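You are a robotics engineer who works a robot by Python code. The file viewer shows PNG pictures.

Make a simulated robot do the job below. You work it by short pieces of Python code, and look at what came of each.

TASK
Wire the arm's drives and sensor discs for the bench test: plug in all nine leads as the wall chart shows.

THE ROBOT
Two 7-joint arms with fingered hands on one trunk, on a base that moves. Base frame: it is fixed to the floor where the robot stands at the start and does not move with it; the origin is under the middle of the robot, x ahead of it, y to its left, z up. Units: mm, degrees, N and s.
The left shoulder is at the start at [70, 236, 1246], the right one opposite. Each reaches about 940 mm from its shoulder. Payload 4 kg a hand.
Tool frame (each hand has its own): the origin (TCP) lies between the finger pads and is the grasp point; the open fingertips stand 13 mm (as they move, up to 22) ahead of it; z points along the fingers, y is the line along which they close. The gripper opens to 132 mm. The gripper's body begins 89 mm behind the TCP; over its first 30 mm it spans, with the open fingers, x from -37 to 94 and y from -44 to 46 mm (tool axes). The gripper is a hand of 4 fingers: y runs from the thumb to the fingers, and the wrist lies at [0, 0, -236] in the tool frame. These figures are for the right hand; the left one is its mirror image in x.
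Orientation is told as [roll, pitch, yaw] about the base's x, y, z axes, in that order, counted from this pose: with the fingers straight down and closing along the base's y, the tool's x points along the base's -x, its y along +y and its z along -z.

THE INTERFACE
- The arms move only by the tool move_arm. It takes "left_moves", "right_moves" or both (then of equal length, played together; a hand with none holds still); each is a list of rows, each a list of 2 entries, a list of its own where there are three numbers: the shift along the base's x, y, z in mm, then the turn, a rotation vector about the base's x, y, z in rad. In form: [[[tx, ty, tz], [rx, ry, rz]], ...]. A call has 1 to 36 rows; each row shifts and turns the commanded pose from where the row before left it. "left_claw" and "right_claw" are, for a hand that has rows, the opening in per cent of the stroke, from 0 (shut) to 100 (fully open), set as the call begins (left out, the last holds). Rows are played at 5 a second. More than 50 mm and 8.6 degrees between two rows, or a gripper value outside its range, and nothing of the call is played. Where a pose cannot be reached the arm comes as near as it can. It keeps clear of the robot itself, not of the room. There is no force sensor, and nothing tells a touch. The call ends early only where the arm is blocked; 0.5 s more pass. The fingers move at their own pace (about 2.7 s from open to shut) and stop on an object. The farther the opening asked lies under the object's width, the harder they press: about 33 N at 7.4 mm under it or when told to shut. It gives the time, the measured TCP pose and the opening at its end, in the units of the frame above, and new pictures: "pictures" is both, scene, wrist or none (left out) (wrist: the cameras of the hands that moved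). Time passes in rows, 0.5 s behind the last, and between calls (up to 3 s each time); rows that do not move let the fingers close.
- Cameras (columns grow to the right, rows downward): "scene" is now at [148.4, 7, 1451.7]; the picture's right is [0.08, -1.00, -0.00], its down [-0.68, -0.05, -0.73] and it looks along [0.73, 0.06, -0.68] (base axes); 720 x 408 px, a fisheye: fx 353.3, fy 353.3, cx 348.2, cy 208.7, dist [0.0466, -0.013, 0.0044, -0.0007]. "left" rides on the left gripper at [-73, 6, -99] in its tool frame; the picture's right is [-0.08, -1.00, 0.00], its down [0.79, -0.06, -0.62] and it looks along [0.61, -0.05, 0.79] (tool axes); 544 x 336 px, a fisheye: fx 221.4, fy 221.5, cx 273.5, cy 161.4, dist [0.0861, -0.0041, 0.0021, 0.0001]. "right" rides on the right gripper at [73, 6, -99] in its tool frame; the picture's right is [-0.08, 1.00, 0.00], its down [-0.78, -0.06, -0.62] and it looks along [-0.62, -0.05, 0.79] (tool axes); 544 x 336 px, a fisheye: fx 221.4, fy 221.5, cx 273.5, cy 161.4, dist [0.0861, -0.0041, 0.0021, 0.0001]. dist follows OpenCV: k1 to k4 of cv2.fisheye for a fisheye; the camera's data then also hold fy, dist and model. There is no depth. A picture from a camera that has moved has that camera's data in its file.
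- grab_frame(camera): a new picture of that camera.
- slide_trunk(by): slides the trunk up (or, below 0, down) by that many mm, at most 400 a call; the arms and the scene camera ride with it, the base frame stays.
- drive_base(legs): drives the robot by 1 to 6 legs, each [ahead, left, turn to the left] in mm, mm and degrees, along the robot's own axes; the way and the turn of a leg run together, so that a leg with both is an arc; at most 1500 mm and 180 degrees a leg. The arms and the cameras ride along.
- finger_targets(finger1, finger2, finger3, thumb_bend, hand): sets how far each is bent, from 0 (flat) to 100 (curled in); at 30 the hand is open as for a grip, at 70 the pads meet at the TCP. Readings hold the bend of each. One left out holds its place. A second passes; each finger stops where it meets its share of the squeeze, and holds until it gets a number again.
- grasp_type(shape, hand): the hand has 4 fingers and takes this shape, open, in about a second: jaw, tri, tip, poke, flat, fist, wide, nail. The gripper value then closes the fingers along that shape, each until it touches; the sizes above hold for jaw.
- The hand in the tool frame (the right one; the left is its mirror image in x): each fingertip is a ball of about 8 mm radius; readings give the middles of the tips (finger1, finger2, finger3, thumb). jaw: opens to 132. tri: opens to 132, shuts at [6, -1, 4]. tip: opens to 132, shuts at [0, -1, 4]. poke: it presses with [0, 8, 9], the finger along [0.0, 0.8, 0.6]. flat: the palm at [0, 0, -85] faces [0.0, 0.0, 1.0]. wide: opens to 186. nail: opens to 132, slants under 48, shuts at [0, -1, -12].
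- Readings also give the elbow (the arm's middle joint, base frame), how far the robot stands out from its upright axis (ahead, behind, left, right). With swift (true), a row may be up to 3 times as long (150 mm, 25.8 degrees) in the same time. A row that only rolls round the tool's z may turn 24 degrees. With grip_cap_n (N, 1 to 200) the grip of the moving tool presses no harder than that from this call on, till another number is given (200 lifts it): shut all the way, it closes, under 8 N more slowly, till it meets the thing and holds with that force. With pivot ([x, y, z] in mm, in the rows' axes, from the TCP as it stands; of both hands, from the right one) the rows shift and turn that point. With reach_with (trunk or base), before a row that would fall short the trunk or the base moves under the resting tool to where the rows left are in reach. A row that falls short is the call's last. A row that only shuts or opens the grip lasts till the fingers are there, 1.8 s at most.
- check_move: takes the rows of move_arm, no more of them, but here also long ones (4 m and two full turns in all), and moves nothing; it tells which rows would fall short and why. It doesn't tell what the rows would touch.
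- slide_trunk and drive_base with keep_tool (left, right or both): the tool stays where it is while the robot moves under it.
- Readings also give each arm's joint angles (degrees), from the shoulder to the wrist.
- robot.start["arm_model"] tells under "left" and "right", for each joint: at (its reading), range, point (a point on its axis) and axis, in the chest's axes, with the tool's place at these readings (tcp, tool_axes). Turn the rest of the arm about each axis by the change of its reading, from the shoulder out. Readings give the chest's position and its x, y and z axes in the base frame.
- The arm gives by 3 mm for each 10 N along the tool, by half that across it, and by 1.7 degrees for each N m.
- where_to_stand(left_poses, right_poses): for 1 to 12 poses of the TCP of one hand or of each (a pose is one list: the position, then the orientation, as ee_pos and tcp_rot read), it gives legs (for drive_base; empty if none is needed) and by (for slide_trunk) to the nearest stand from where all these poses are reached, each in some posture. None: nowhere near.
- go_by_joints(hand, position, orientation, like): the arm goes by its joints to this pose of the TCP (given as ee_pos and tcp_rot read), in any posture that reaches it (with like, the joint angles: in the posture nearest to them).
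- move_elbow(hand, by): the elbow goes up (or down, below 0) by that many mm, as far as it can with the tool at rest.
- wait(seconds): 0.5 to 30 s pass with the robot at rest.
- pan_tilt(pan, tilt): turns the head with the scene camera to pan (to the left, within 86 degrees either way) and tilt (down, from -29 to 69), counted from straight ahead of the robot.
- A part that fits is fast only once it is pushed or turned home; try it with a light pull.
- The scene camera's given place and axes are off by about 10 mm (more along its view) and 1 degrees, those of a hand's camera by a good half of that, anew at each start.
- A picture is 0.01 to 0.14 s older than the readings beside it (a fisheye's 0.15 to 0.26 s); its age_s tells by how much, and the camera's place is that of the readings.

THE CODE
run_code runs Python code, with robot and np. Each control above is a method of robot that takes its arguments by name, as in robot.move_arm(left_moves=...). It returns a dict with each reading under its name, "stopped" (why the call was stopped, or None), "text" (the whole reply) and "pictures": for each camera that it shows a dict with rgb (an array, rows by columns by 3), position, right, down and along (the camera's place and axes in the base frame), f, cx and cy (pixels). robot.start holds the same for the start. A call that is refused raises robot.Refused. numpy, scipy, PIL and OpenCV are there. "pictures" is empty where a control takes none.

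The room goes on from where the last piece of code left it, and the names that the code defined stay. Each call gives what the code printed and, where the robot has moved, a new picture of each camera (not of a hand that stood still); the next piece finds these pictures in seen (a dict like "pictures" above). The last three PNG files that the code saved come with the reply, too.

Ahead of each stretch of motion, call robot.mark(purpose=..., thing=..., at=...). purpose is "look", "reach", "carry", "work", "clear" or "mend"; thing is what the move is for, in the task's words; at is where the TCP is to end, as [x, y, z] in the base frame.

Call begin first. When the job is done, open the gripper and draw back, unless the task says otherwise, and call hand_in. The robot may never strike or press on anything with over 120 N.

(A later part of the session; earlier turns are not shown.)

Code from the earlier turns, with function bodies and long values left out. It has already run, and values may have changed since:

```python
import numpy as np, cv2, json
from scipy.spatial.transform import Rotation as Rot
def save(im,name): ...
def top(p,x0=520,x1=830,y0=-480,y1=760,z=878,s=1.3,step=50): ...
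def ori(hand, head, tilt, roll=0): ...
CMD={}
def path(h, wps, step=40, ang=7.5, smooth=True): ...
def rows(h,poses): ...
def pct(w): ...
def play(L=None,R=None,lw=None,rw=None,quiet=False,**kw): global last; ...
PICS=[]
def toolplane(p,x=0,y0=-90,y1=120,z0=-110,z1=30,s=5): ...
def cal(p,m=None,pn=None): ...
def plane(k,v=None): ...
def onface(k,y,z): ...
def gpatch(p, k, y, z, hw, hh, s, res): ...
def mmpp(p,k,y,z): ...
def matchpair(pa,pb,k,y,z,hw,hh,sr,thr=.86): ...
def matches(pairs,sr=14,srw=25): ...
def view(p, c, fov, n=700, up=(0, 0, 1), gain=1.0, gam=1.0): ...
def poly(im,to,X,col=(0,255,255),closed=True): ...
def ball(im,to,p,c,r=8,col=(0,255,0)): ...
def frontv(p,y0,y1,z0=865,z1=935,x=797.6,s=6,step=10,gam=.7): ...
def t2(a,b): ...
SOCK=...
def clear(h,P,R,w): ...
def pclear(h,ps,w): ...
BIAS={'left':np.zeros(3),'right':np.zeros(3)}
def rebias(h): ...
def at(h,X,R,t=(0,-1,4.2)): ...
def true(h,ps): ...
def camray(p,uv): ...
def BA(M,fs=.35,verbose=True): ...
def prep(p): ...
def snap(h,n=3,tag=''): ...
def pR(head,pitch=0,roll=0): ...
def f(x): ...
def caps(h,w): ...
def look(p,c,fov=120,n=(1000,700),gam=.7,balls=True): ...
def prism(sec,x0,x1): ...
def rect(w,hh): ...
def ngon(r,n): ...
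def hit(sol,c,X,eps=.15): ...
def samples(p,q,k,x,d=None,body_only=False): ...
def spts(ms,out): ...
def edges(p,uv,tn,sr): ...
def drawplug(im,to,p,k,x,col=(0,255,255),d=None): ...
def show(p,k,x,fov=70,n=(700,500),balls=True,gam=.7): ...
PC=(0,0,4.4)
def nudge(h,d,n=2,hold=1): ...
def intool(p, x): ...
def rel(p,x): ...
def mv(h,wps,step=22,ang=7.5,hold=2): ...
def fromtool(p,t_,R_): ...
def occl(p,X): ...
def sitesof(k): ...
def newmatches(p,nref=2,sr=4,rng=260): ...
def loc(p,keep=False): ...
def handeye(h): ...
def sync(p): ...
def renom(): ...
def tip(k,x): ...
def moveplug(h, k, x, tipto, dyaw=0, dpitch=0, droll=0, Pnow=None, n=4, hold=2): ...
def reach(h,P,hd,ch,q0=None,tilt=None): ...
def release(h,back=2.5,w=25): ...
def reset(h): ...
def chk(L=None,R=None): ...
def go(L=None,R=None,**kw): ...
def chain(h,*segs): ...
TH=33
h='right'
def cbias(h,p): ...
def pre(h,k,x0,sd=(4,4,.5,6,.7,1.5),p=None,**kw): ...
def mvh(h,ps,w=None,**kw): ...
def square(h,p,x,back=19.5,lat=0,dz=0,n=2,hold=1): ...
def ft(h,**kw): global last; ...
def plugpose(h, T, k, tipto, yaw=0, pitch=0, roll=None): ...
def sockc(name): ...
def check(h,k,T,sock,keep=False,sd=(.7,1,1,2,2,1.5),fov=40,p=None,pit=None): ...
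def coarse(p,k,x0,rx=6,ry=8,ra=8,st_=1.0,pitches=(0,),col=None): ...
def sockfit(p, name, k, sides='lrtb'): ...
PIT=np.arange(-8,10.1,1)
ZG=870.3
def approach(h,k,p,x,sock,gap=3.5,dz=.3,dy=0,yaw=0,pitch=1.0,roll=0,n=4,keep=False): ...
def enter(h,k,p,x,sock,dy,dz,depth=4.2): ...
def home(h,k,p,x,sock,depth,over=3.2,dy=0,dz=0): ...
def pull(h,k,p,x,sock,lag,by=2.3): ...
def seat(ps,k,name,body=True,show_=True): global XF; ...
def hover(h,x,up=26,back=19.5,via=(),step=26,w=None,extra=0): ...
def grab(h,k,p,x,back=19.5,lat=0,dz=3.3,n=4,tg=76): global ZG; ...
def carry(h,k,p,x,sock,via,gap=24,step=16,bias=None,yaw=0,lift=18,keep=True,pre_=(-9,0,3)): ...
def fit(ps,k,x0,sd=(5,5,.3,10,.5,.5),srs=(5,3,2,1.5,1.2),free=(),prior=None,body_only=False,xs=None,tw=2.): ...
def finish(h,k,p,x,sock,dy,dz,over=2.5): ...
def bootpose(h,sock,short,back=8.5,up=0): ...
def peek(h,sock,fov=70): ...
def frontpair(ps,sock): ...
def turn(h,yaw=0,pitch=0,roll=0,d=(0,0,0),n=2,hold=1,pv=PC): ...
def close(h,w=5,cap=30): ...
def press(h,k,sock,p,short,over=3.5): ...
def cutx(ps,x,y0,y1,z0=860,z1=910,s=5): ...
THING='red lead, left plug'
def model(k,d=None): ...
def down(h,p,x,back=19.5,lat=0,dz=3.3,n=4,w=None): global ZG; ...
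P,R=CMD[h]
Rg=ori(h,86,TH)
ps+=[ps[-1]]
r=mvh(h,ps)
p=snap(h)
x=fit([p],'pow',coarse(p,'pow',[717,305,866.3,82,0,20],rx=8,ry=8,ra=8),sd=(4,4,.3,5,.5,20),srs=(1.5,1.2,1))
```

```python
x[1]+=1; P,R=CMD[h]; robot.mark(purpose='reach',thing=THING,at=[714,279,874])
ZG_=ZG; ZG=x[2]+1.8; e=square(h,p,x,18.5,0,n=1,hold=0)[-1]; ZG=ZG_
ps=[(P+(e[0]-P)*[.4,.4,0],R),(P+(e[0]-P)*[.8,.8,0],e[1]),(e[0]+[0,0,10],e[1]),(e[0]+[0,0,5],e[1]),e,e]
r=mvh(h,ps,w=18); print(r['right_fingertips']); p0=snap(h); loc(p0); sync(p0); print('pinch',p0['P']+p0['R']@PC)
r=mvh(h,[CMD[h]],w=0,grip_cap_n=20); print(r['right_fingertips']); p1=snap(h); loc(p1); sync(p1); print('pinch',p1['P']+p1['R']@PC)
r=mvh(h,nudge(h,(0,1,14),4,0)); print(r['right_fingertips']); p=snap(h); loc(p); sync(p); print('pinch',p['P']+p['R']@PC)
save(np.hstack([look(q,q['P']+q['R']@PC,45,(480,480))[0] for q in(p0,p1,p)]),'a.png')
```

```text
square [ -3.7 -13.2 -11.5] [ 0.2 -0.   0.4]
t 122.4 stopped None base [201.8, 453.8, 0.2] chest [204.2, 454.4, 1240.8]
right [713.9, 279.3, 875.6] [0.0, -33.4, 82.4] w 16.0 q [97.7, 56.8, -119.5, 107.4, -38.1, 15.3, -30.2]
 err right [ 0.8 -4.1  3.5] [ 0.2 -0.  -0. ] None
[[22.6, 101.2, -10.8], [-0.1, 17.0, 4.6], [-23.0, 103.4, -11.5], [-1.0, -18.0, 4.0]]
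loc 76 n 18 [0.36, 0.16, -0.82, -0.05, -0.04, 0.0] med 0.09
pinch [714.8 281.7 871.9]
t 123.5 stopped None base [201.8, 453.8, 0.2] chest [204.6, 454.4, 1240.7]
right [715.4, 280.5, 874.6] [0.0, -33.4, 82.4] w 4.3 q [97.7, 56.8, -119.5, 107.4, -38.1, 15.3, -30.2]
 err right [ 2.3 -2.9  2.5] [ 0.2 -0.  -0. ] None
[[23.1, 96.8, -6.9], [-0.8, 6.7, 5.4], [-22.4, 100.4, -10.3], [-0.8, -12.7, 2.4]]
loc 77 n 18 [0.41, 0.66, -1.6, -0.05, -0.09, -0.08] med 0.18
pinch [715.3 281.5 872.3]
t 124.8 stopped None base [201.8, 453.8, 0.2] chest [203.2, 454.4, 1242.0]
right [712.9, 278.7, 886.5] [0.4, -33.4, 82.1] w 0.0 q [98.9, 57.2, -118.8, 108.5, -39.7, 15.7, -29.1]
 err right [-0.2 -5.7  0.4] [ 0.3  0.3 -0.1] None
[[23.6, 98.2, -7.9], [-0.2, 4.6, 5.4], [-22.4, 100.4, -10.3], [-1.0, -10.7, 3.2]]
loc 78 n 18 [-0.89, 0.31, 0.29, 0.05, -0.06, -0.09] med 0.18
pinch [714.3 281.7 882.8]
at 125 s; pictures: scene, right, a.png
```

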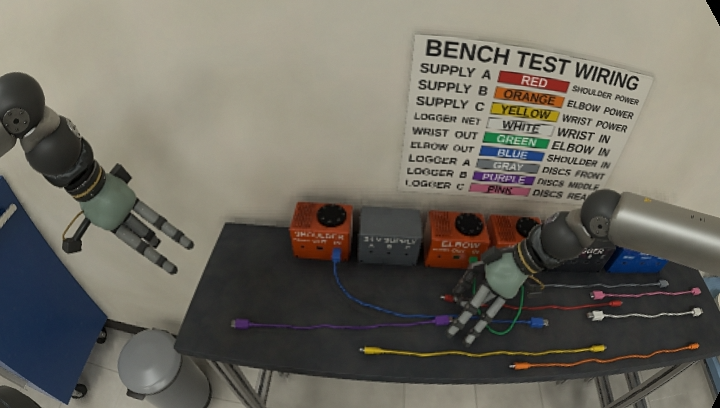

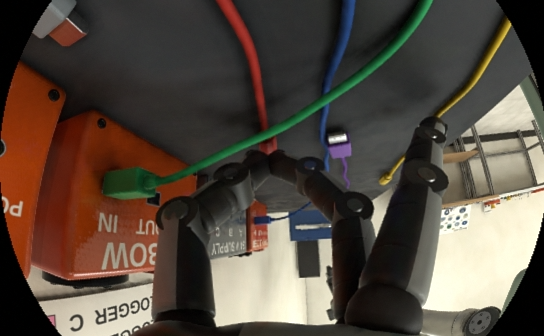

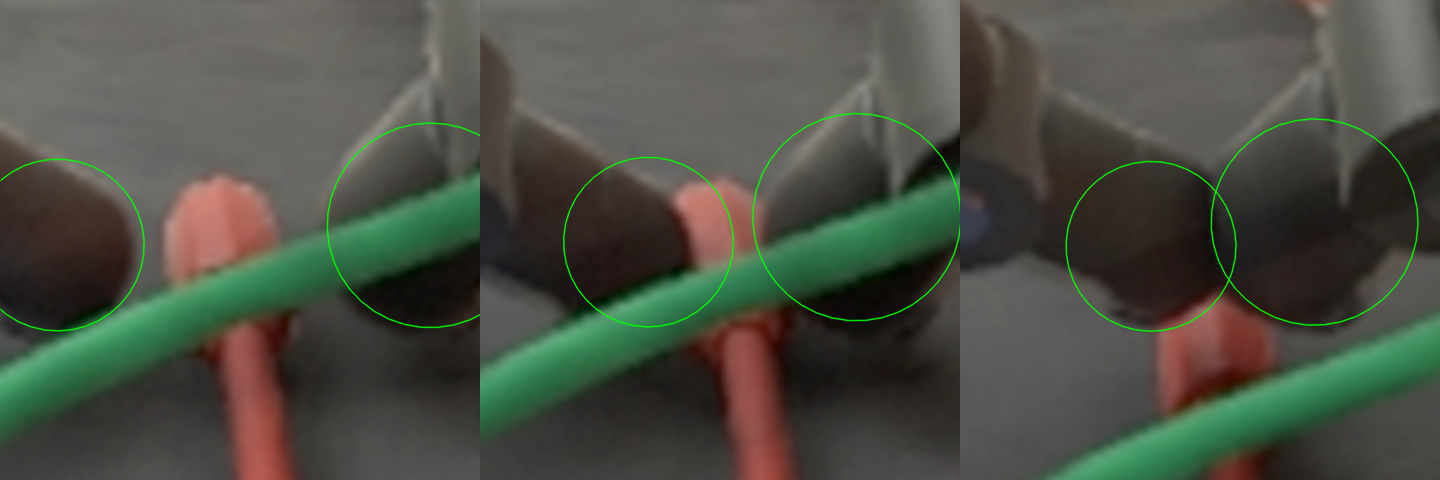

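```python
TN=12
robot.mark(purpose='mend',thing=THING,at=[695,282,930])
BIAS[h]=np.array([.3,-4.,.3])
ps=path(h,[(np.array([695,282,925.])-BIAS[h],ori(h,87,TN))],step=14,ang=6); mvh(h,ps,w=20,quiet=True)
last=robot.grasp_type(shape='nail',hand=h); print(last['right_fingertips'])
ps=path(h,[(np.array([714,280,895.])-BIAS[h],ori(h,87,TN))],step=10); ps=[CMD[h]]*8+ps+[ps[-1]]*3
r=mvh(h,ps,w=21); print(r['right_fingertips'],r['right_bend']); p=snap(h); loc(p); sync(p)
save(cv2.convertScaleAbs(toolplane({**cal(p)},s=6,y0=-70,y1=70,z0=-70,z1=30),alpha=1.7),'b.png')
x=fit([p],'pow',coarse(p,'pow',x,rx=4,ry=4,ra=6),sd=(4,4,.3,5,.5,20),srs=(1.5,1.2,1))
save(show(p,'pow',x,fov=80,n=(800,700)),'a.png')
```

```text
[[22.6, 101.7, -12.2], [-0.3, 72.3, 6.1], [-23.4, 100.4, -10.7], [-0.7, -74.5, 5.1]]
t 132.6 stopped None base [201.8, 453.8, 0.2] chest [204.7, 454.0, 1244.6]
right [713.7, 280.7, 894.0] [0.2, -12.0, 86.6] w 20.9 q [105.6, 41.9, -119.8, 107.0, -57.2, 10.3, -22.1]
 err right [ 0.  -3.3 -0.7] [ 0.   0.2 -0.4] None
[[23.0, 99.4, -9.1], [0.6, 18.2, -11.8], [-22.7, 100.6, -9.8], [-0.7, -20.1, -12.6]] [3.0, 69.0, 2.0, 53.0]
loc 79 n 21 [-0.06, 0.64, 0.27, 0.0, 0.03, -0.23] med 0.12
fit pow [719.9, 301.1, 866.3, 80.8, -0.2, 22.7] sd [0.1, 0.4, 0.3, 0.4, 0.4, 1.5] inl 0.77
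at 133 s; pictures: scene, right, b.png, a.png
```

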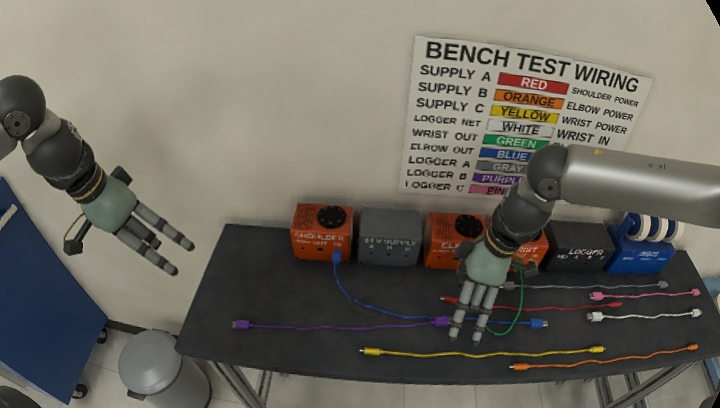

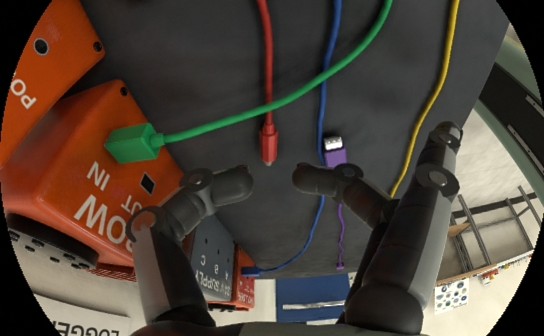

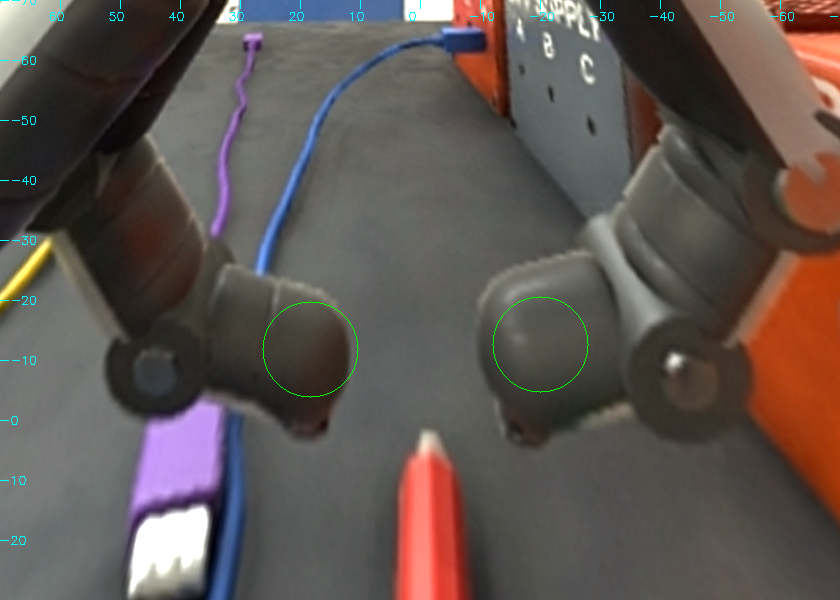

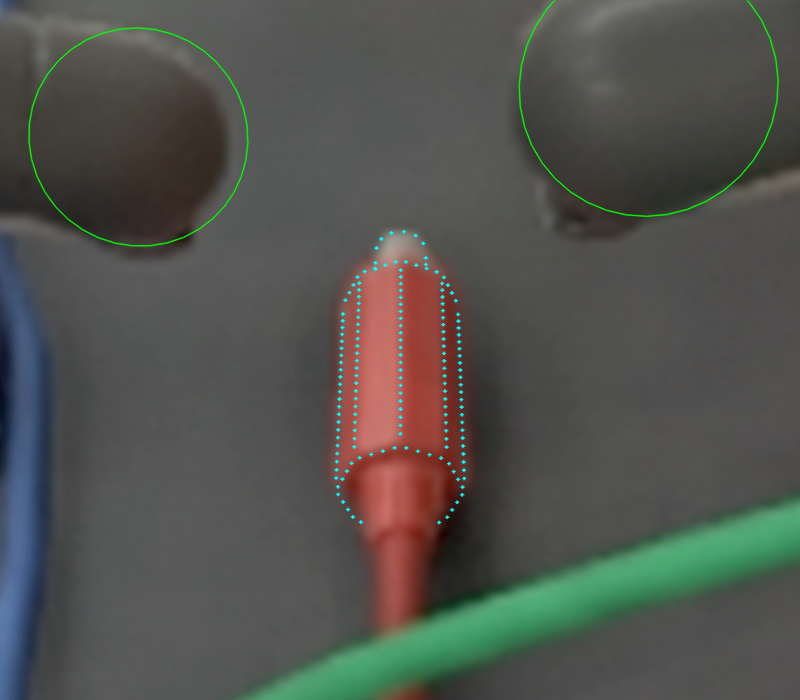

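```python
PN_=(0,0,-12); cbias(h,p)
G=x[:3]+pR(x[3])@[-19,0,0]; Rg=ori(h,85,1,roll=1.0); print((Rg@np.array([0,102,0]))[2])
ps=chain(h,([at(h,(G[0],G[1],884),Rg,PN_)],9),([at(h,(G[0],G[1],869.3),Rg,PN_)],6)); ps+=[ps[-1]]
robot.mark(purpose='reach',thing=THING,at=list(ps[-1][0]))
r=mvh(h,ps); p0=snap(h); loc(p0); sync(p0); print('pinch',p0['P']+p0['R']@PN_,r['right_fingertips'])
r=mvh(h,[CMD[h]],w=0,grip_cap_n=5); p1=snap(h); loc(p1); sync(p1); print('pinch',p1['P']+p1['R']@PN_,r['right_fingertips'])
r=mvh(h,nudge(h,(0,1,16),2,0)); p=snap(h); loc(p); sync(p); print('pinch',p['P']+p['R']@PN_,r['right_fingertips'])
save(np.hstack([look(q,q['P']+q['R']@PN_,50,(480,520))[0] for q in(p0,p1,p)]),'a.png')
```

```text
bias [ 1.2 -4.3  0.3]
1.7801454566029182
t 134.2 stopped None base [201.8, 453.8, 0.2] chest [205.0, 454.4, 1244.7]
right [716.7, 282.3, 857.6] [1.1, -0.9, 85.1] w 20.9 q [103.2, 30.6, -122.9, 101.6, -61.7, 7.3, -15.8]
 err right [ 1.3 -4.5  0.6] [-0.1  0.1  0.1] None
loc 80 n 12 [-1.57, 0.71, -0.53, 0.02, -0.12, -0.11] med 0.18
pinch [716.8 282.7 870.4] [[23.0, 99.4, -9.1], [0.6, 18.2, -11.8], [-22.7, 100.6, -9.8], [-0.7, -20.1, -12.6]]
t 135.7 stopped None base [201.7, 453.8, 0.2] chest [204.1, 454.4, 1244.7]
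right [714.4, 282.1, 859.4] [1.6, -1.1, 85.0] w 7.0 q [103.2, 30.6, -122.9, 101.3, -61.8, 7.9, -16.0]
 err right [-1.  -4.7  2.4] [0.2 0.6 0. ] None
loc 81 n 16 [0.15, -0.0, 0.84, 0.03, -0.04, -0.09] med 0.17
pinch [715.9 282.6 870.2] [[23.4, 94.5, -5.9], [-0.1, 10.4, -10.9], [-23.0, 94.3, -5.4], [-0.4, -14.3, -12.5]]
t 136.7 stopped None base [201.8, 453.8, 0.2] chest [205.0, 454.3, 1244.6]
right [715.7, 282.6, 872.1] [1.1, -0.9, 85.0] w 6.6 q [104.7, 31.1, -122.1, 102.5, -63.0, 8.4, -15.4]
 err right [ 0.3 -5.2 -0.9] [-0.1  0.1  0. ] None
loc 82 n 27 [-0.49, 1.25, 0.42, -0.01, -0.11, -0.11] med 0.24
pinch [716.9 283.1 885.1] [[23.1, 91.8, -2.6], [-0.1, 10.4, -10.9], [-23.1, 87.5, -1.4], [-0.4, -14.3, -12.5]]
at 137 s; pictures: scene, right, a.png
```

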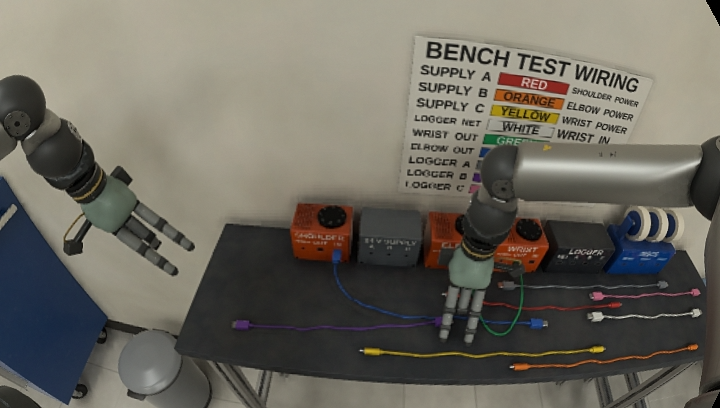

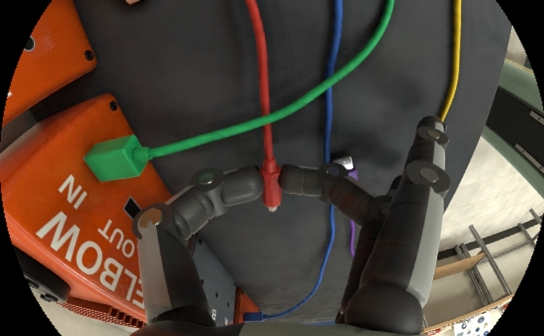

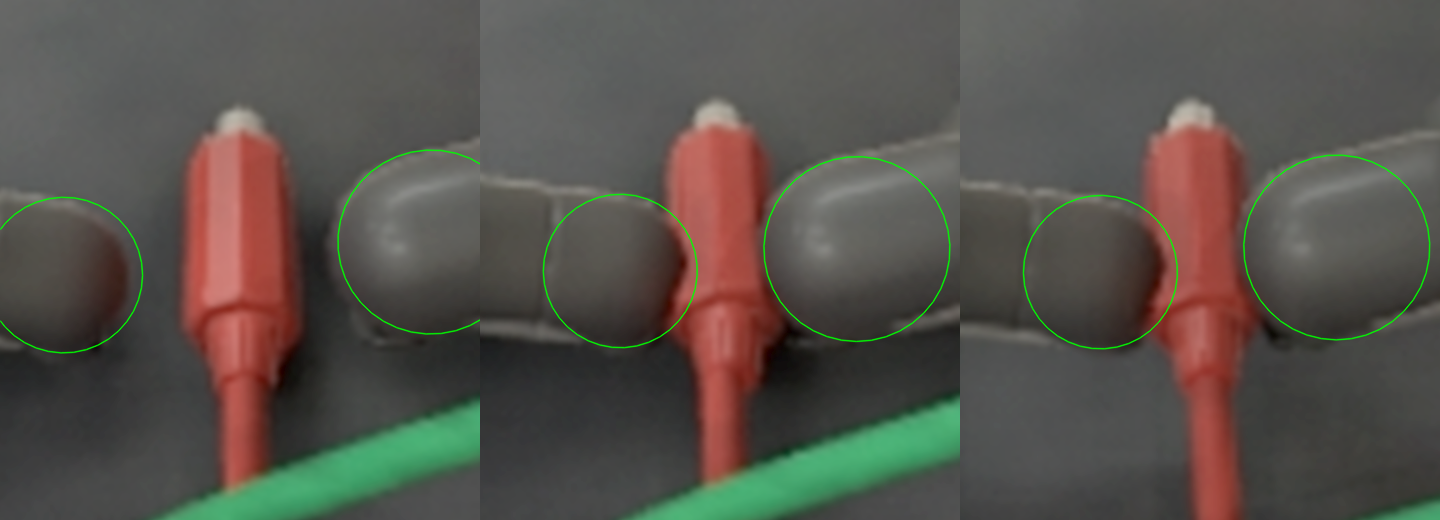

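```python
SHAPE={'left':'tip','right':'nail'}; _caps=caps
def caps(h,w):
    if SHAPE[h]=='tip': return _caps(h,w)
    o=_caps(h,w); a=-w/2-9.7; b=w/2+8
    for k,v in(('thumb',[(0,a,-12.5,9.7),(0,a-22,-19,10),(0,a-38,-46,11.5),(0,-36,-88,12)]),('finger',[(0,b,-11.5,8),(0,b+21,-20,8.5),(0,b+34,-48,9.5),(0,36,-88,10)])):
        o[k]=np.concatenate([np.linspace(a_,b_,6) for a_,b_ in zip(v,v[1:])])
    return o
x1=fit([p1],'pow',coarse(p1,'pow',x,rx=3,ry=3,ra=6),sd=(4,4,.3,5,.5,20),srs=(1.5,1.2,1)); T=intool(p1,x1)
x=fit([p],'pow',fromtool(p,*T),sd=(.7,.7,.7,3,3,5),srs=(1.5,1.2,1)); T=intool(p,x); print(T[1].T@(np.array(PN_)-T[0]))
Rr=Rot.from_matrix(ori(h,0,0)@T[1]).as_euler('ZYX',degrees=True)*[1,-1,1]; print(Rr)
BIAS[h]=np.array([1.,-4,0.])
end=plugpose(h,T,'pow',sockc('SH_P')+[-24,0,0],roll=Rr[2])
ps=chain(h,([at(h,(719,335,900),ori(h,86,1),PN_),at(h,(722,430,935),ori(h,75,1),PN_),at(h,(718,540,945),ori(h,45,1),PN_),at(h,(720,592,925),ori(h,12,1),PN_)],20),([(end[0]+[-10,0,5],end[1]),end],10)); ps+=[ps[-1]]*2
pclear(h,true(h,ps),7); print(len(ps)); robot.mark(purpose='carry',thing='red lead to SHOULDER POWER',at=list(end[0]))
r=mvh(h,ps); print(r['right_fingertips'])
p,x=check(h,'pow',T,'SH_P',keep=True,sd=(.7,1.5,1.5,4,6,8),pit=PIT,fov=55); sockfit(p,'SH_P','pow')
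```

```text
fit pow [718.8, 301.8, 866.2, 82.2, -0.7, 14.7] sd [0.1, 0.4, 0.3, 0.3, 0.4, 1.6] inl 0.76
fit pow [719.6, 302.6, 881.1, 82.4, -2.7, 12.5] sd [0.1, 0.5, 0.4, 0.3, 0.6, 1.5] inl 0.82
[-19.9   0.7   3. ]
[-2.7 -3.5 11.5]
clear (box,table) {'thumb': (15.6, 20.6), 'finger': (45.7, 21.6), 'rear': (75.5, 22.7), 'front': (35.0, 23.5), 'cam': (64.4, 104.4), 'palm': (36.0, 102.0)}
24
t 142.0 stopped None base [201.8, 453.8, 0.2] chest [203.4, 457.4, 1243.6]
right [745.5, 595.3, 890.6] [-0.2, -3.7, 2.6] w 6.6 q [96.9, -16.6, -110.9, 59.8, -72.3, 13.3, 75.4]
 err right [ 0.8 -3.3 -0.4] [-0.  -0.2 -0.1] None
[[23.1, 91.8, -2.6], [-0.1, 10.4, -10.9], [-22.6, 89.1, -0.9], [-0.4, -14.3, -12.5]]
loc 83 n 29 [0.66, 0.41, -1.1, -0.12, 0.01, -0.01] med 0.13
fit pow [764.1, 594.8, 900.5, 2.8, 3.2, 12.5] sd [0.6, 0.1, 0.5, 0.3, 0.5, 2.5] inl 0.61
pinch in plug frame [-19.4  -2.3 -12.5] plug yaw,pitch,roll at nominal hand [ 0.2 32.5 12.7]
hand [745.2 594.4 891.1] tip off socket [-24.8   0.7   1.1] yaw,pitch,roll [ 2.8  3.2 12.5]  | unrefitted [-24.6  -0.2   0.2]
SH_P edges l 2.75 r -3.05 t 2.65 b -2.85 -> y 594.35 z 899.80
at 142 s; pictures: scene, right, a.png
```

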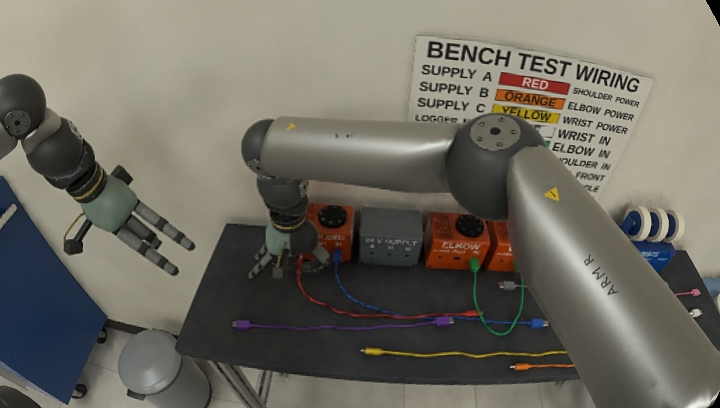

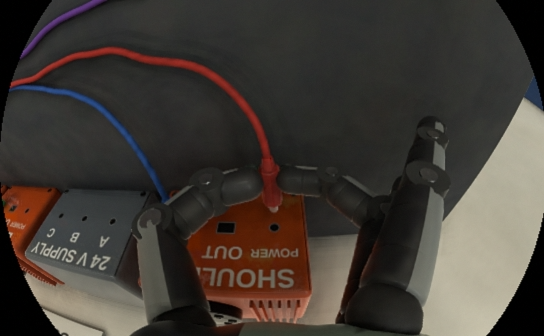

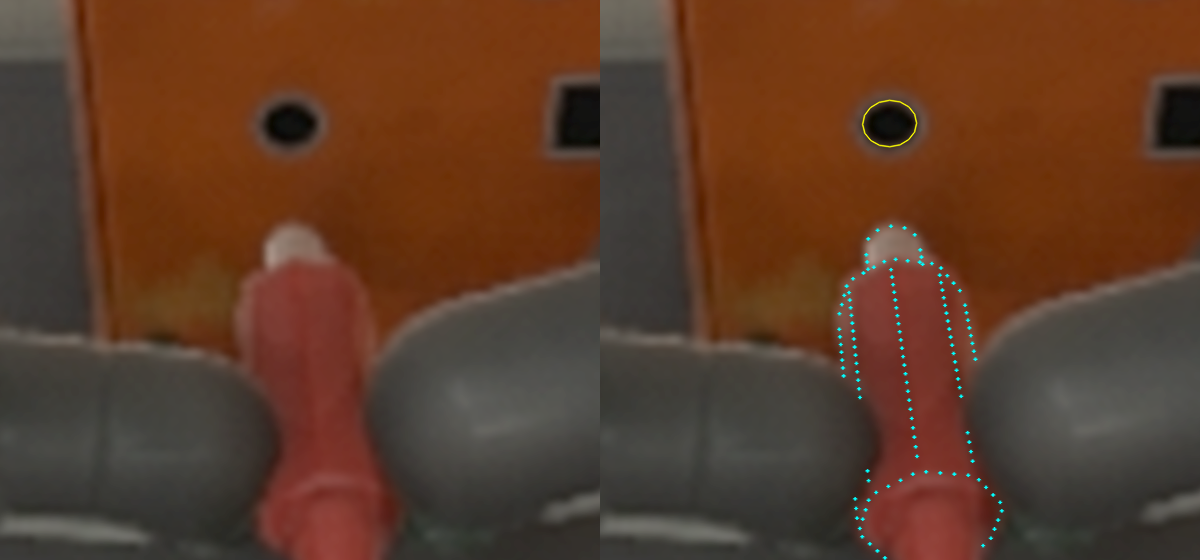

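```python
def rel(p,x):
    t_,R_=intool(p,x); nl=SHAPE[p['hand']]=='nail'; Ri=ori(p['hand'],0,0 if nl else TH)
    print('pinch in plug frame',R_.T@(np.array(PN_ if nl else PC)-t_),'plug ypr at nominal hand',(Rot.from_matrix(Ri@R_).as_euler('ZYX',degrees=True)*[1,-1,1]))
    return t_,R_
SOCK['SH_P']=594.4
p,x=approach(h,'pow',p,x,'SH_P',gap=3,dz=.1,pitch=2,roll=x[5],yaw=.8); sockfit(p,'SH_P','pow')
```

```text
clear (box,table) {'thumb': (9.4, 33.0), 'finger': (12.4, 33.7), 'rear': (42.2, 33.1), 'front': (15.3, 34.9), 'cam': (93.6, 115.0), 'palm': (18.2, 114.7)}
t 144.8 stopped None base [201.8, 453.8, 0.2] chest [203.5, 457.5, 1243.6]
right [766.2, 594.6, 891.0] [0.1, -2.1, 0.7] w 6.5 q [95.9, -20.0, -113.4, 49.4, -72.8, 18.4, 70.7]
 err right [-0.1 -4.1  0.4] [0.2 0.1 0. ] None
loc 84 n 30 [-0.01, 0.11, 0.38, -0.07, -0.04, 0.05] med 0.09
fit pow [786.1, 594.2, 898.8, 1.1, 1.7, 12.5] sd [0.5, 0.1, 0.5, 0.3, 0.6, 1.3] inl 0.70
pinch in plug frame [-19.4   1.4   3.5] plug ypr at nominal hand [ 0.4 -0.5 12.6]
hand [767.  594.4 890. ] tip off socket [-2.7 -0.  -0.8] yaw,pitch,roll [ 1.1  1.7 12.5]  | unrefitted [-2.6 -0.1 -0.8]
SH_P edges l 2.85 r -2.95 t 2.55 b -1.25 -> y 594.35 z 900.55
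at 145 s; pictures: scene, right, a.png
```

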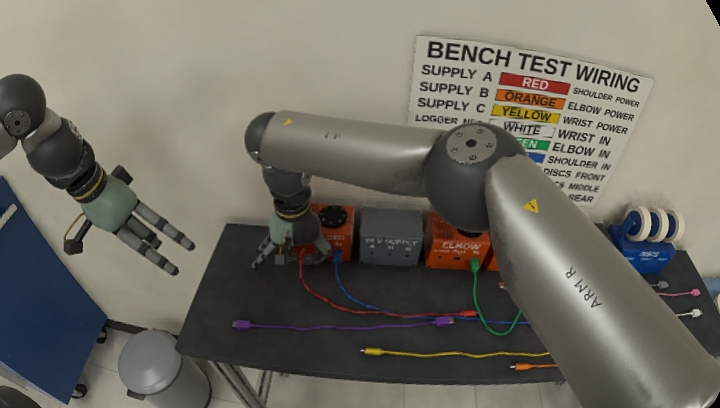

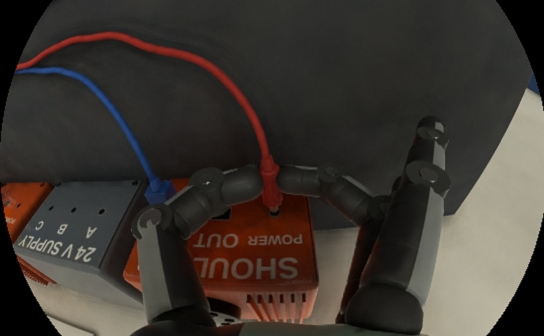

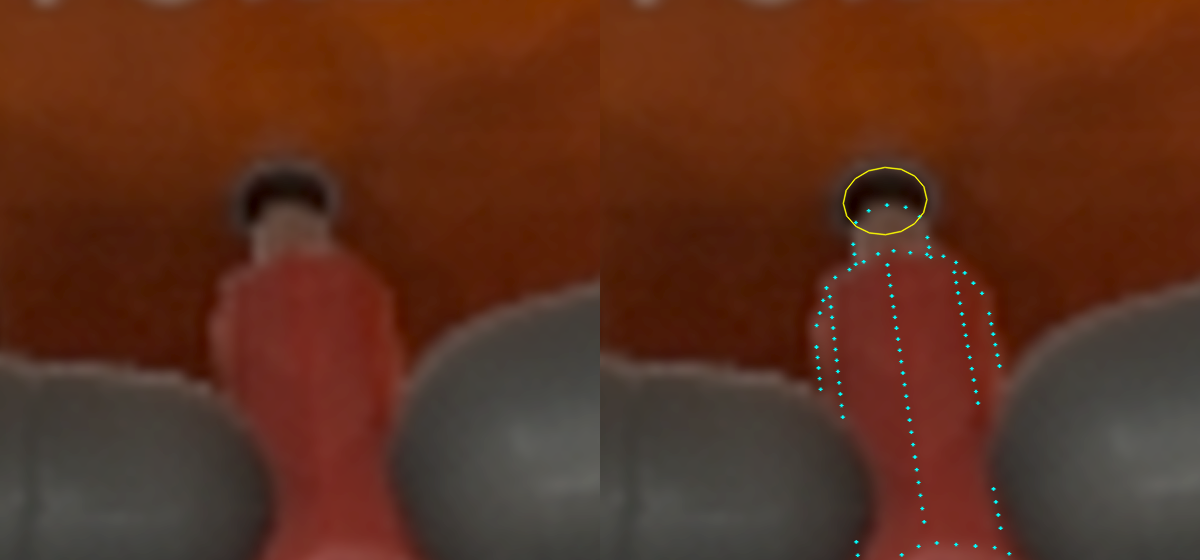

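```python
p,x,dep=enter(h,'pow',p,x,'SH_P',0,.7,depth=4.5); print(last['right_fingertips'])
```

```text
loc 85 n 29 [-0.42, -0.39, 1.23, -0.03, -0.03, -0.08] med 0.09
fit pow [792.9, 595.3, 900.3, 1.2, 1.6, 12.1] sd [0.6, 0.3, 0.6, 1.0, 1.3, 1.4] inl 0.58
pinch in plug frame [-19.5   0.6   3.5] plug ypr at nominal hand [ 0.5 -0.7 12.2]
hand [773.8 594.7 891.3] tip off socket [4.1 1.1 0.7] yaw,pitch,roll [ 1.2  1.6 12.1]  | unrefitted [4.1 0.3 0.5]
advanced 6.8 of 7.2; depth 4.1
[[23.1, 91.8, -2.6], [0.3, 8.6, -11.0], [-22.6, 89.1, -0.9], [-0.4, -14.3, -12.5]]
at 146 s; pictures: scene, right, a.png
```

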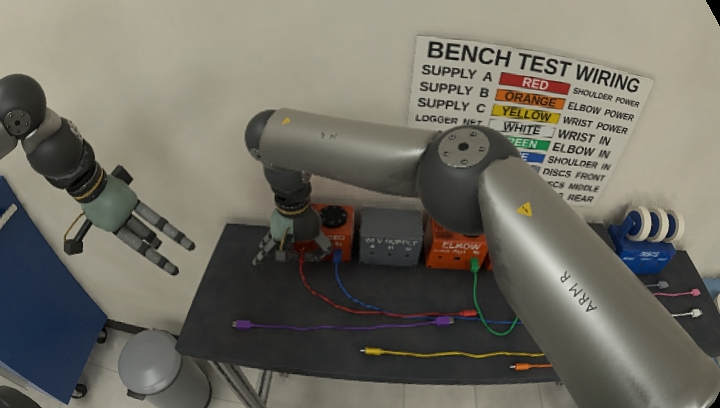

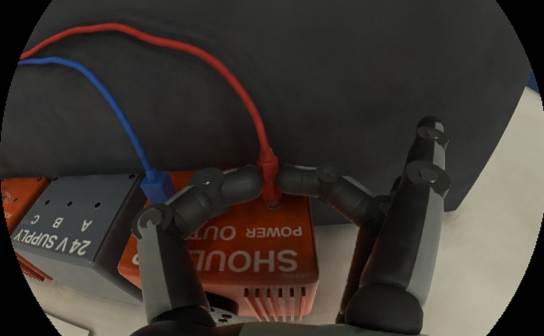

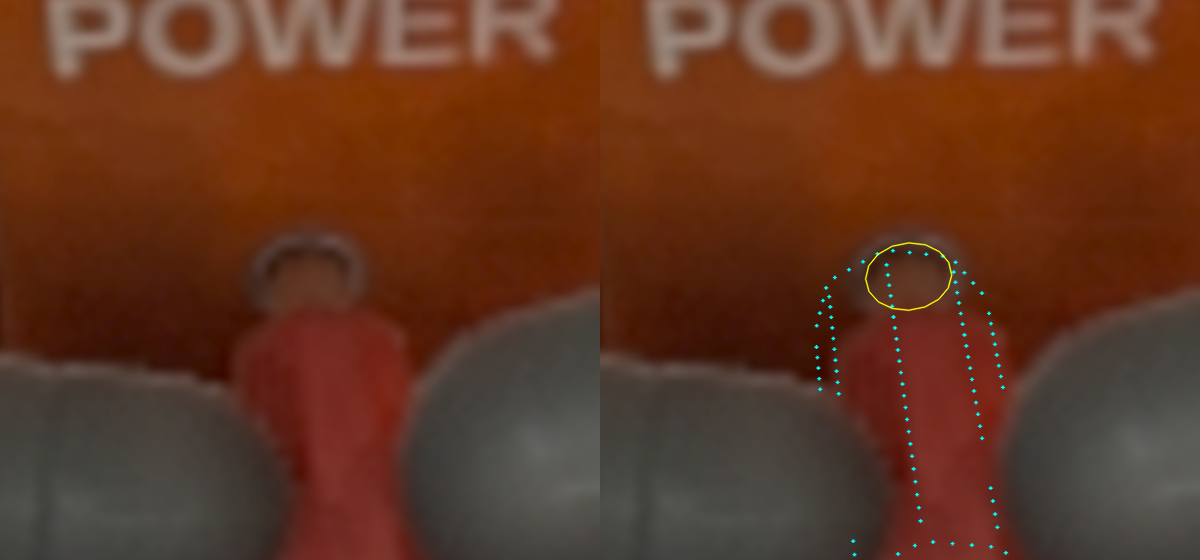

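```python
Sc=sockc('SH_P')
for d in(0.5,1.5,3):
    x0=np.r_[Sc+[d-8.7,0,0],1,0,12]; x_=fit([p],'pow',x0,sd=(1.5,.4,.4,3,5,8),srs=(2,1.5,1)); rel(p,x_); print(tip('pow',x_)-Sc)
x=x_
save(np.hstack([show(q,'pow',xx,fov=50,n=(560,640),balls=False) for q,xx in((PICS[84],np.array([786.1,594.2,898.8,1.1,1.7,12.5])),(p,x))]),'a.png')
```

```text
fit pow [788.5, 594.4, 899.9, 2.1, 6.4, 2.7] sd [0.4, 0.1, 0.4, 0.4, 1.0, 1.5] inl 0.78
pinch in plug frame [-14.6   1.1   5. ] plug ypr at nominal hand [1.3 4.1 2.9]
[-0.5  0.4  1. ]
fit pow [791.2, 594.4, 900.0, 1.5, 0.4, 2.6] sd [0.8, 0.2, 0.4, 0.6, 3.7, 1.9] inl 0.63
pinch in plug frame [-17.8   0.9   3.5] plug ypr at nominal hand [ 0.7 -1.8  2.7]
[2.3 0.2 0.1]
fit pow [791.7, 594.4, 899.9, 1.2, -2.7, 3.2] sd [0.7, 0.2, 0.4, 0.6, 1.5, 2.0] inl 0.72
pinch in plug frame [-18.4   0.8   2.6] plug ypr at nominal hand [ 0.5 -4.9  3.3]
[ 2.8  0.2 -0.4]
at 146 s; pictures: a.png
```

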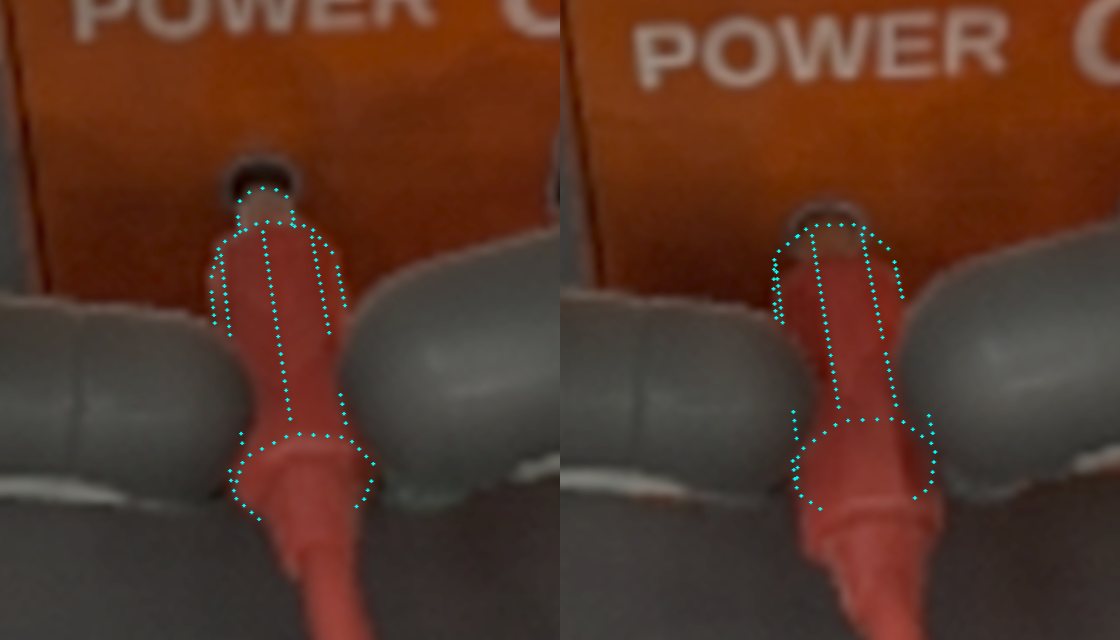

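```python
cbias(h,p); BIAS[h]=np.array([.5,-4.1,.2]); robot.mark(purpose='mend',thing='red plug',at=[745,594,858])
mvh(h,nudge(h,(-22,0,-4),3,0),quiet=True); ft(h,finger1=0,finger3=0)
Rg=ori(h,2,1,roll=1.5)
ps=chain(h,([at(h,(748,594,878),Rg,PN_)],10),([at(h,(748,594,868),Rg,PN_)],4)); ps+=[ps[-1]]
r=mvh(h,ps); p0=snap(h); loc(p0); sync(p0); print('pinch',p0['P']+p0['R']@PN_,r['right_fingertips'])
x0=np.r_[p0['P']+p0['R']@PN_+[15,0,0],2,0,3]; x0[2]=866.2
x=fit([p0],'pow',coarse(p0,'pow',x0,rx=5,ry=3,ra=6),sd=(4,4,.3,5,.7,20),srs=(1.5,1.2,1)); rel(p0,x)
save(show(p0,'pow',x,fov=50,n=(560,640),balls=False),'a.png')
```

```text
bias [ 0.3 -4.   0. ]
[[23.2, 89.5, -1.7], [0.3, 8.6, -11.0], [-22.6, 89.1, -0.9], [0.5, -14.2, -13.3]] [13.0, 74.0, 14.0, 88.0]
t 149.6 stopped None base [201.8, 453.8, 0.2] chest [202.5, 455.1, 1244.8]
right [748.8, 593.8, 861.2] [2.3, -0.9, 1.9] w 92.8 q [92.5, -16.4, -111.7, 55.0, -70.1, 14.4, 71.7]
 err right [ 1.1 -4.6  5.4] [ 0.8  0.1 -0.1] None
loc 86 n 21 [0.28, 0.71, -0.67, -0.12, 0.04, -0.05] med 0.19
pinch [748.8 592.7 872.6] [[21.9, 91.2, -3.2], [0.5, 9.5, -10.4], [-22.4, 89.9, -2.2], [0.5, -14.2, -13.3]]
fit pow [764.7, 592.7, 866.1, 1.7, -1.5, 9.2] sd [0.3, 0.1, 0.3, 0.3, 0.4, 1.8] inl 0.78
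pinch in plug frame [-16.1   1.5   6. ] plug ypr at nominal hand [-0.4 -2.5  7.1]
at 150 s; pictures: scene, right, a.png
```

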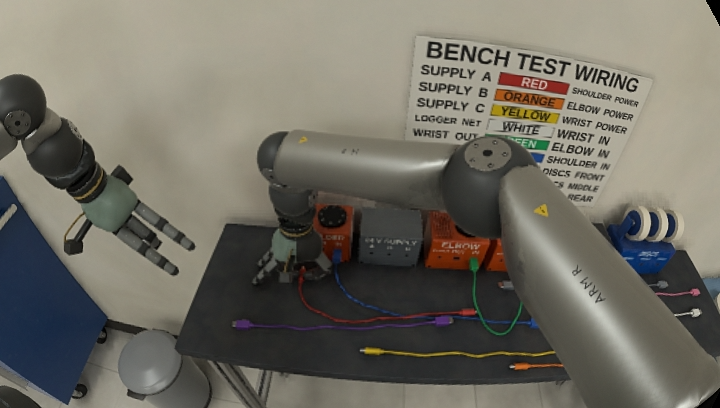

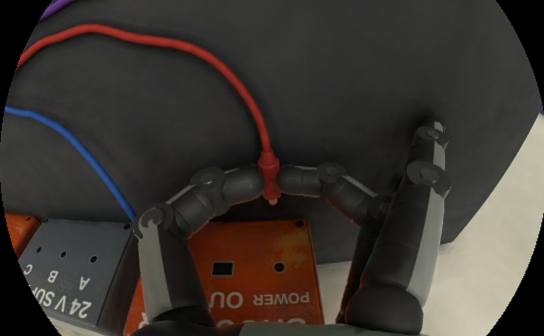

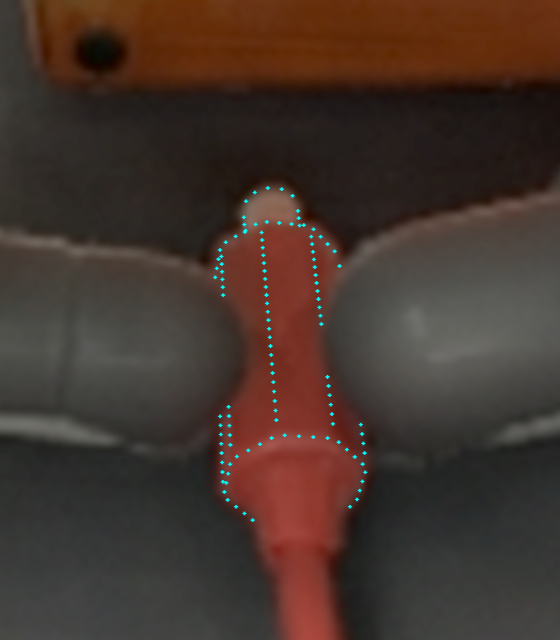

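```python
TP=12
mvh(h,nudge(h,(0,0,3),1,3),w=20,grip_cap_n=15,quiet=True)
ps=path(h,[(np.array([738,600,915.])-BIAS[h],ori(h,2,TP))],step=16); mvh(h,ps,quiet=True)
last=robot.grasp_type(shape='tip',hand=h); SHAPE[h]='tip'
G=x[:3]+pR(x[3])@[-20,0,0]
ps=path(h,[at(h,(G[0]-2,G[1],893),ori(h,2,TP),PC)],step=8); ps=[CMD[h]]*9+ps+[ps[-1]]*3
r=mvh(h,ps,w=19); print(r['right_fingertips'])
def rel(p,x):
    t_,R_=intool(p,x); nl=SHAPE[p['hand']]=='nail'; Ri=ori(p['hand'],0,0)
    print('pinch in plug frame',R_.T@(np.array(PN_ if nl else PC)-t_),'plug ypr with hand upright',(Rot.from_matrix(Ri@R_).as_euler('ZYX',degrees=True)*[1,-1,1]))
    return t_,R_
p,x=pre(h,'pow',np.r_[x[:4],0,x[5]],sd=(4,4,.3,5,.5,20),rx=4,ry=4,ra=8)
```

```text
t 158.6 stopped None base [201.8, 453.8, 0.2] chest [205.9, 454.7, 1242.6]
right [742.1, 590.4, 896.2] [0.0, -12.0, 2.0] w 18.3 q [98.7, -12.6, -109.4, 72.9, -70.5, 2.0, 84.4]
 err right [ 0.8 -5.7 -0.9] [-0.  0. -0.] None
[[23.5, 102.6, -13.0], [0.0, 16.3, 5.2], [-22.9, 103.7, -11.5], [-0.2, -19.2, 3.2]]
loc 87 n 28 [-0.94, 0.83, 0.78, -0.07, -0.04, -0.11] med 0.08
fit pow [765.2, 598.4, 866.1, 9.6, -0.0, 2.6] sd [0.5, 0.3, 0.3, 0.8, 0.5, 3.7] inl 0.55
pinch in plug frame [-22.9  -3.3  26.2] plug ypr with hand upright [  7.7 -12.1   4.3]
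hand [742.5 590.1 896.4] pinch [743.4 590.2 892.1]
at 159 s; pictures: scene, right, a.png
```

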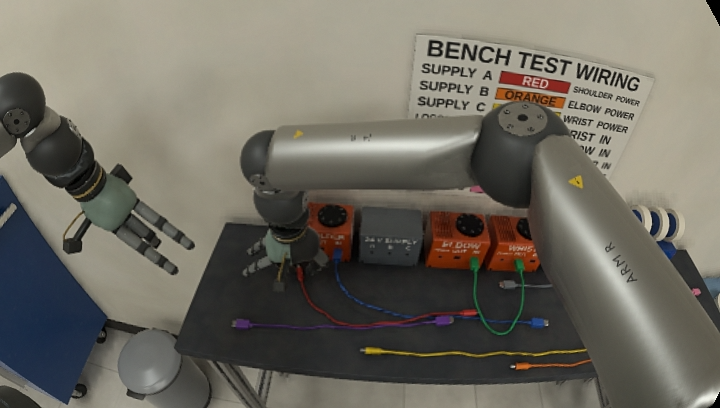

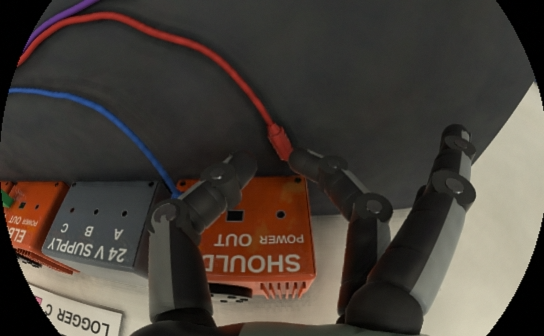

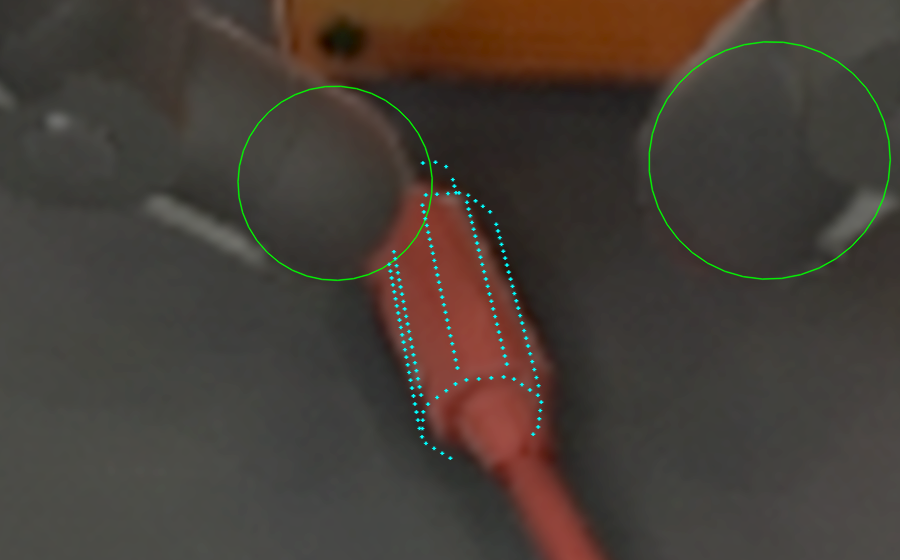

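```python
p,x=pre(h,'pow',np.r_[765,601,866.1,19,0,20],sd=(4,4,.3,5,.5,20),rx=4,ry=4,ra=6,p=p)
import shutil; shutil.copy('a.png','b.png')
def lowpick(h,k,p,x,tilt,back=20,skew=0,lat=0,dz=.8,cap=15,w=None,n=4,lift=14):
    global TH
    sv=TH; TH=tilt; xx=x.copy(); xx[3]+=skew; xx[:3]=x[:3]+pR(x[3])@[-back,0,0]+pR(xx[3])@[back,0,0]
    try: down(h,p,xx,back,lat,dz,n,w)
    finally: TH=sv
    p0=snap(h); loc(p0); sync(p0); print('down: pinch',p0['P']+p0['R']@PC)
    r=mvh(h,[CMD[h]],w=0,grip_cap_n=cap,quiet=True); p1=snap(h); loc(p1); sync(p1); print('shut: pinch',p1['P']+p1['R']@PC,'w',r[h+'_grip_width'],r[h+'_bend'])
    x1=fit([p1],k,coarse(p1,k,x,rx=3,ry=3+abs(lat),ra=6),sd=(4,4,.3,5,.7,20 if k=='pow' else 2),srs=(1.5,1.2,1)); T=rel(p1,x1)
    r=mvh(h,nudge(h,(0,0,lift),3,0),quiet=True); p2=snap(h); loc(p2); sync(p2); print('up: w',r[h+'_grip_width'],r[h+'_bend'])
    x2=fit([p2],k,fromtool(p2,*T),sd=(.7,.7,1,3,4,8),srs=(1.5,1.2,1)); rel(p2,x2)
    save(np.hstack([look(p0,p0['P']+p0['R']@PC,50,(440,480))[0],show(p1,k,x1,50,(440,480),False),show(p2,k,x2,50,(440,480),False)]),'a.png')
    return p2,x2
robot.mark(purpose='reach',thing='red plug',at=[746,594,873])
p,x=lowpick(h,'pow',p,x,TP)
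```

```text
fit pow [765.5, 600.6, 866.1, 19.3, -0.1, 22.9] sd [0.5, 0.2, 0.3, 0.7, 0.5, 2.5] inl 0.75
pinch in plug frame [-24.4   7.7  24.9] plug ypr with hand upright [ 17.6 -11.7  26.5]
hand [742.5 590.1 896.4] pinch [743.4 590.2 892.1]
square [  3.3   3.6 -25.2] [-0.   0.2 17.2]
loc 88 n 18 [-0.7, 0.09, -0.58, -0.06, -0.08, 0.07] med 0.15
down: pinch [746.6 593.6 870.9]
loc 89 n 17 [-0.3, 1.01, -0.39, -0.1, -0.1, -0.1] med 0.17
shut: pinch [747.3 593.  870.8] w 10.3 [1.0, 68.0, 1.0, 66.0]
fit pow [764.7, 600.9, 866.2, 20.1, -0.4, 40.7] sd [0.5, 0.2, 0.3, 0.4, 0.6, 2.4] inl 0.68
pinch in plug frame [-19.1   1.9   4.4] plug ypr with hand upright [  0.9 -12.4  41.4]
loc 90 n 20 [-0.27, 0.04, -0.67, -0.04, -0.06, -0.11] med 0.15
up: w 2.6 [6.0, 71.0, 6.0, 68.0]
fit pow [763.7, 602.1, 877.4, 20.5, -0.2, 40.3] sd [0.6, 0.4, 0.6, 2.2, 2.3, 7.2] inl 0.52
pinch in plug frame [-19.3   1.6   4.3] plug ypr with hand upright [  1.4 -12.1  40.7]
at 162 s; pictures: scene, right, b.png, a.png
```

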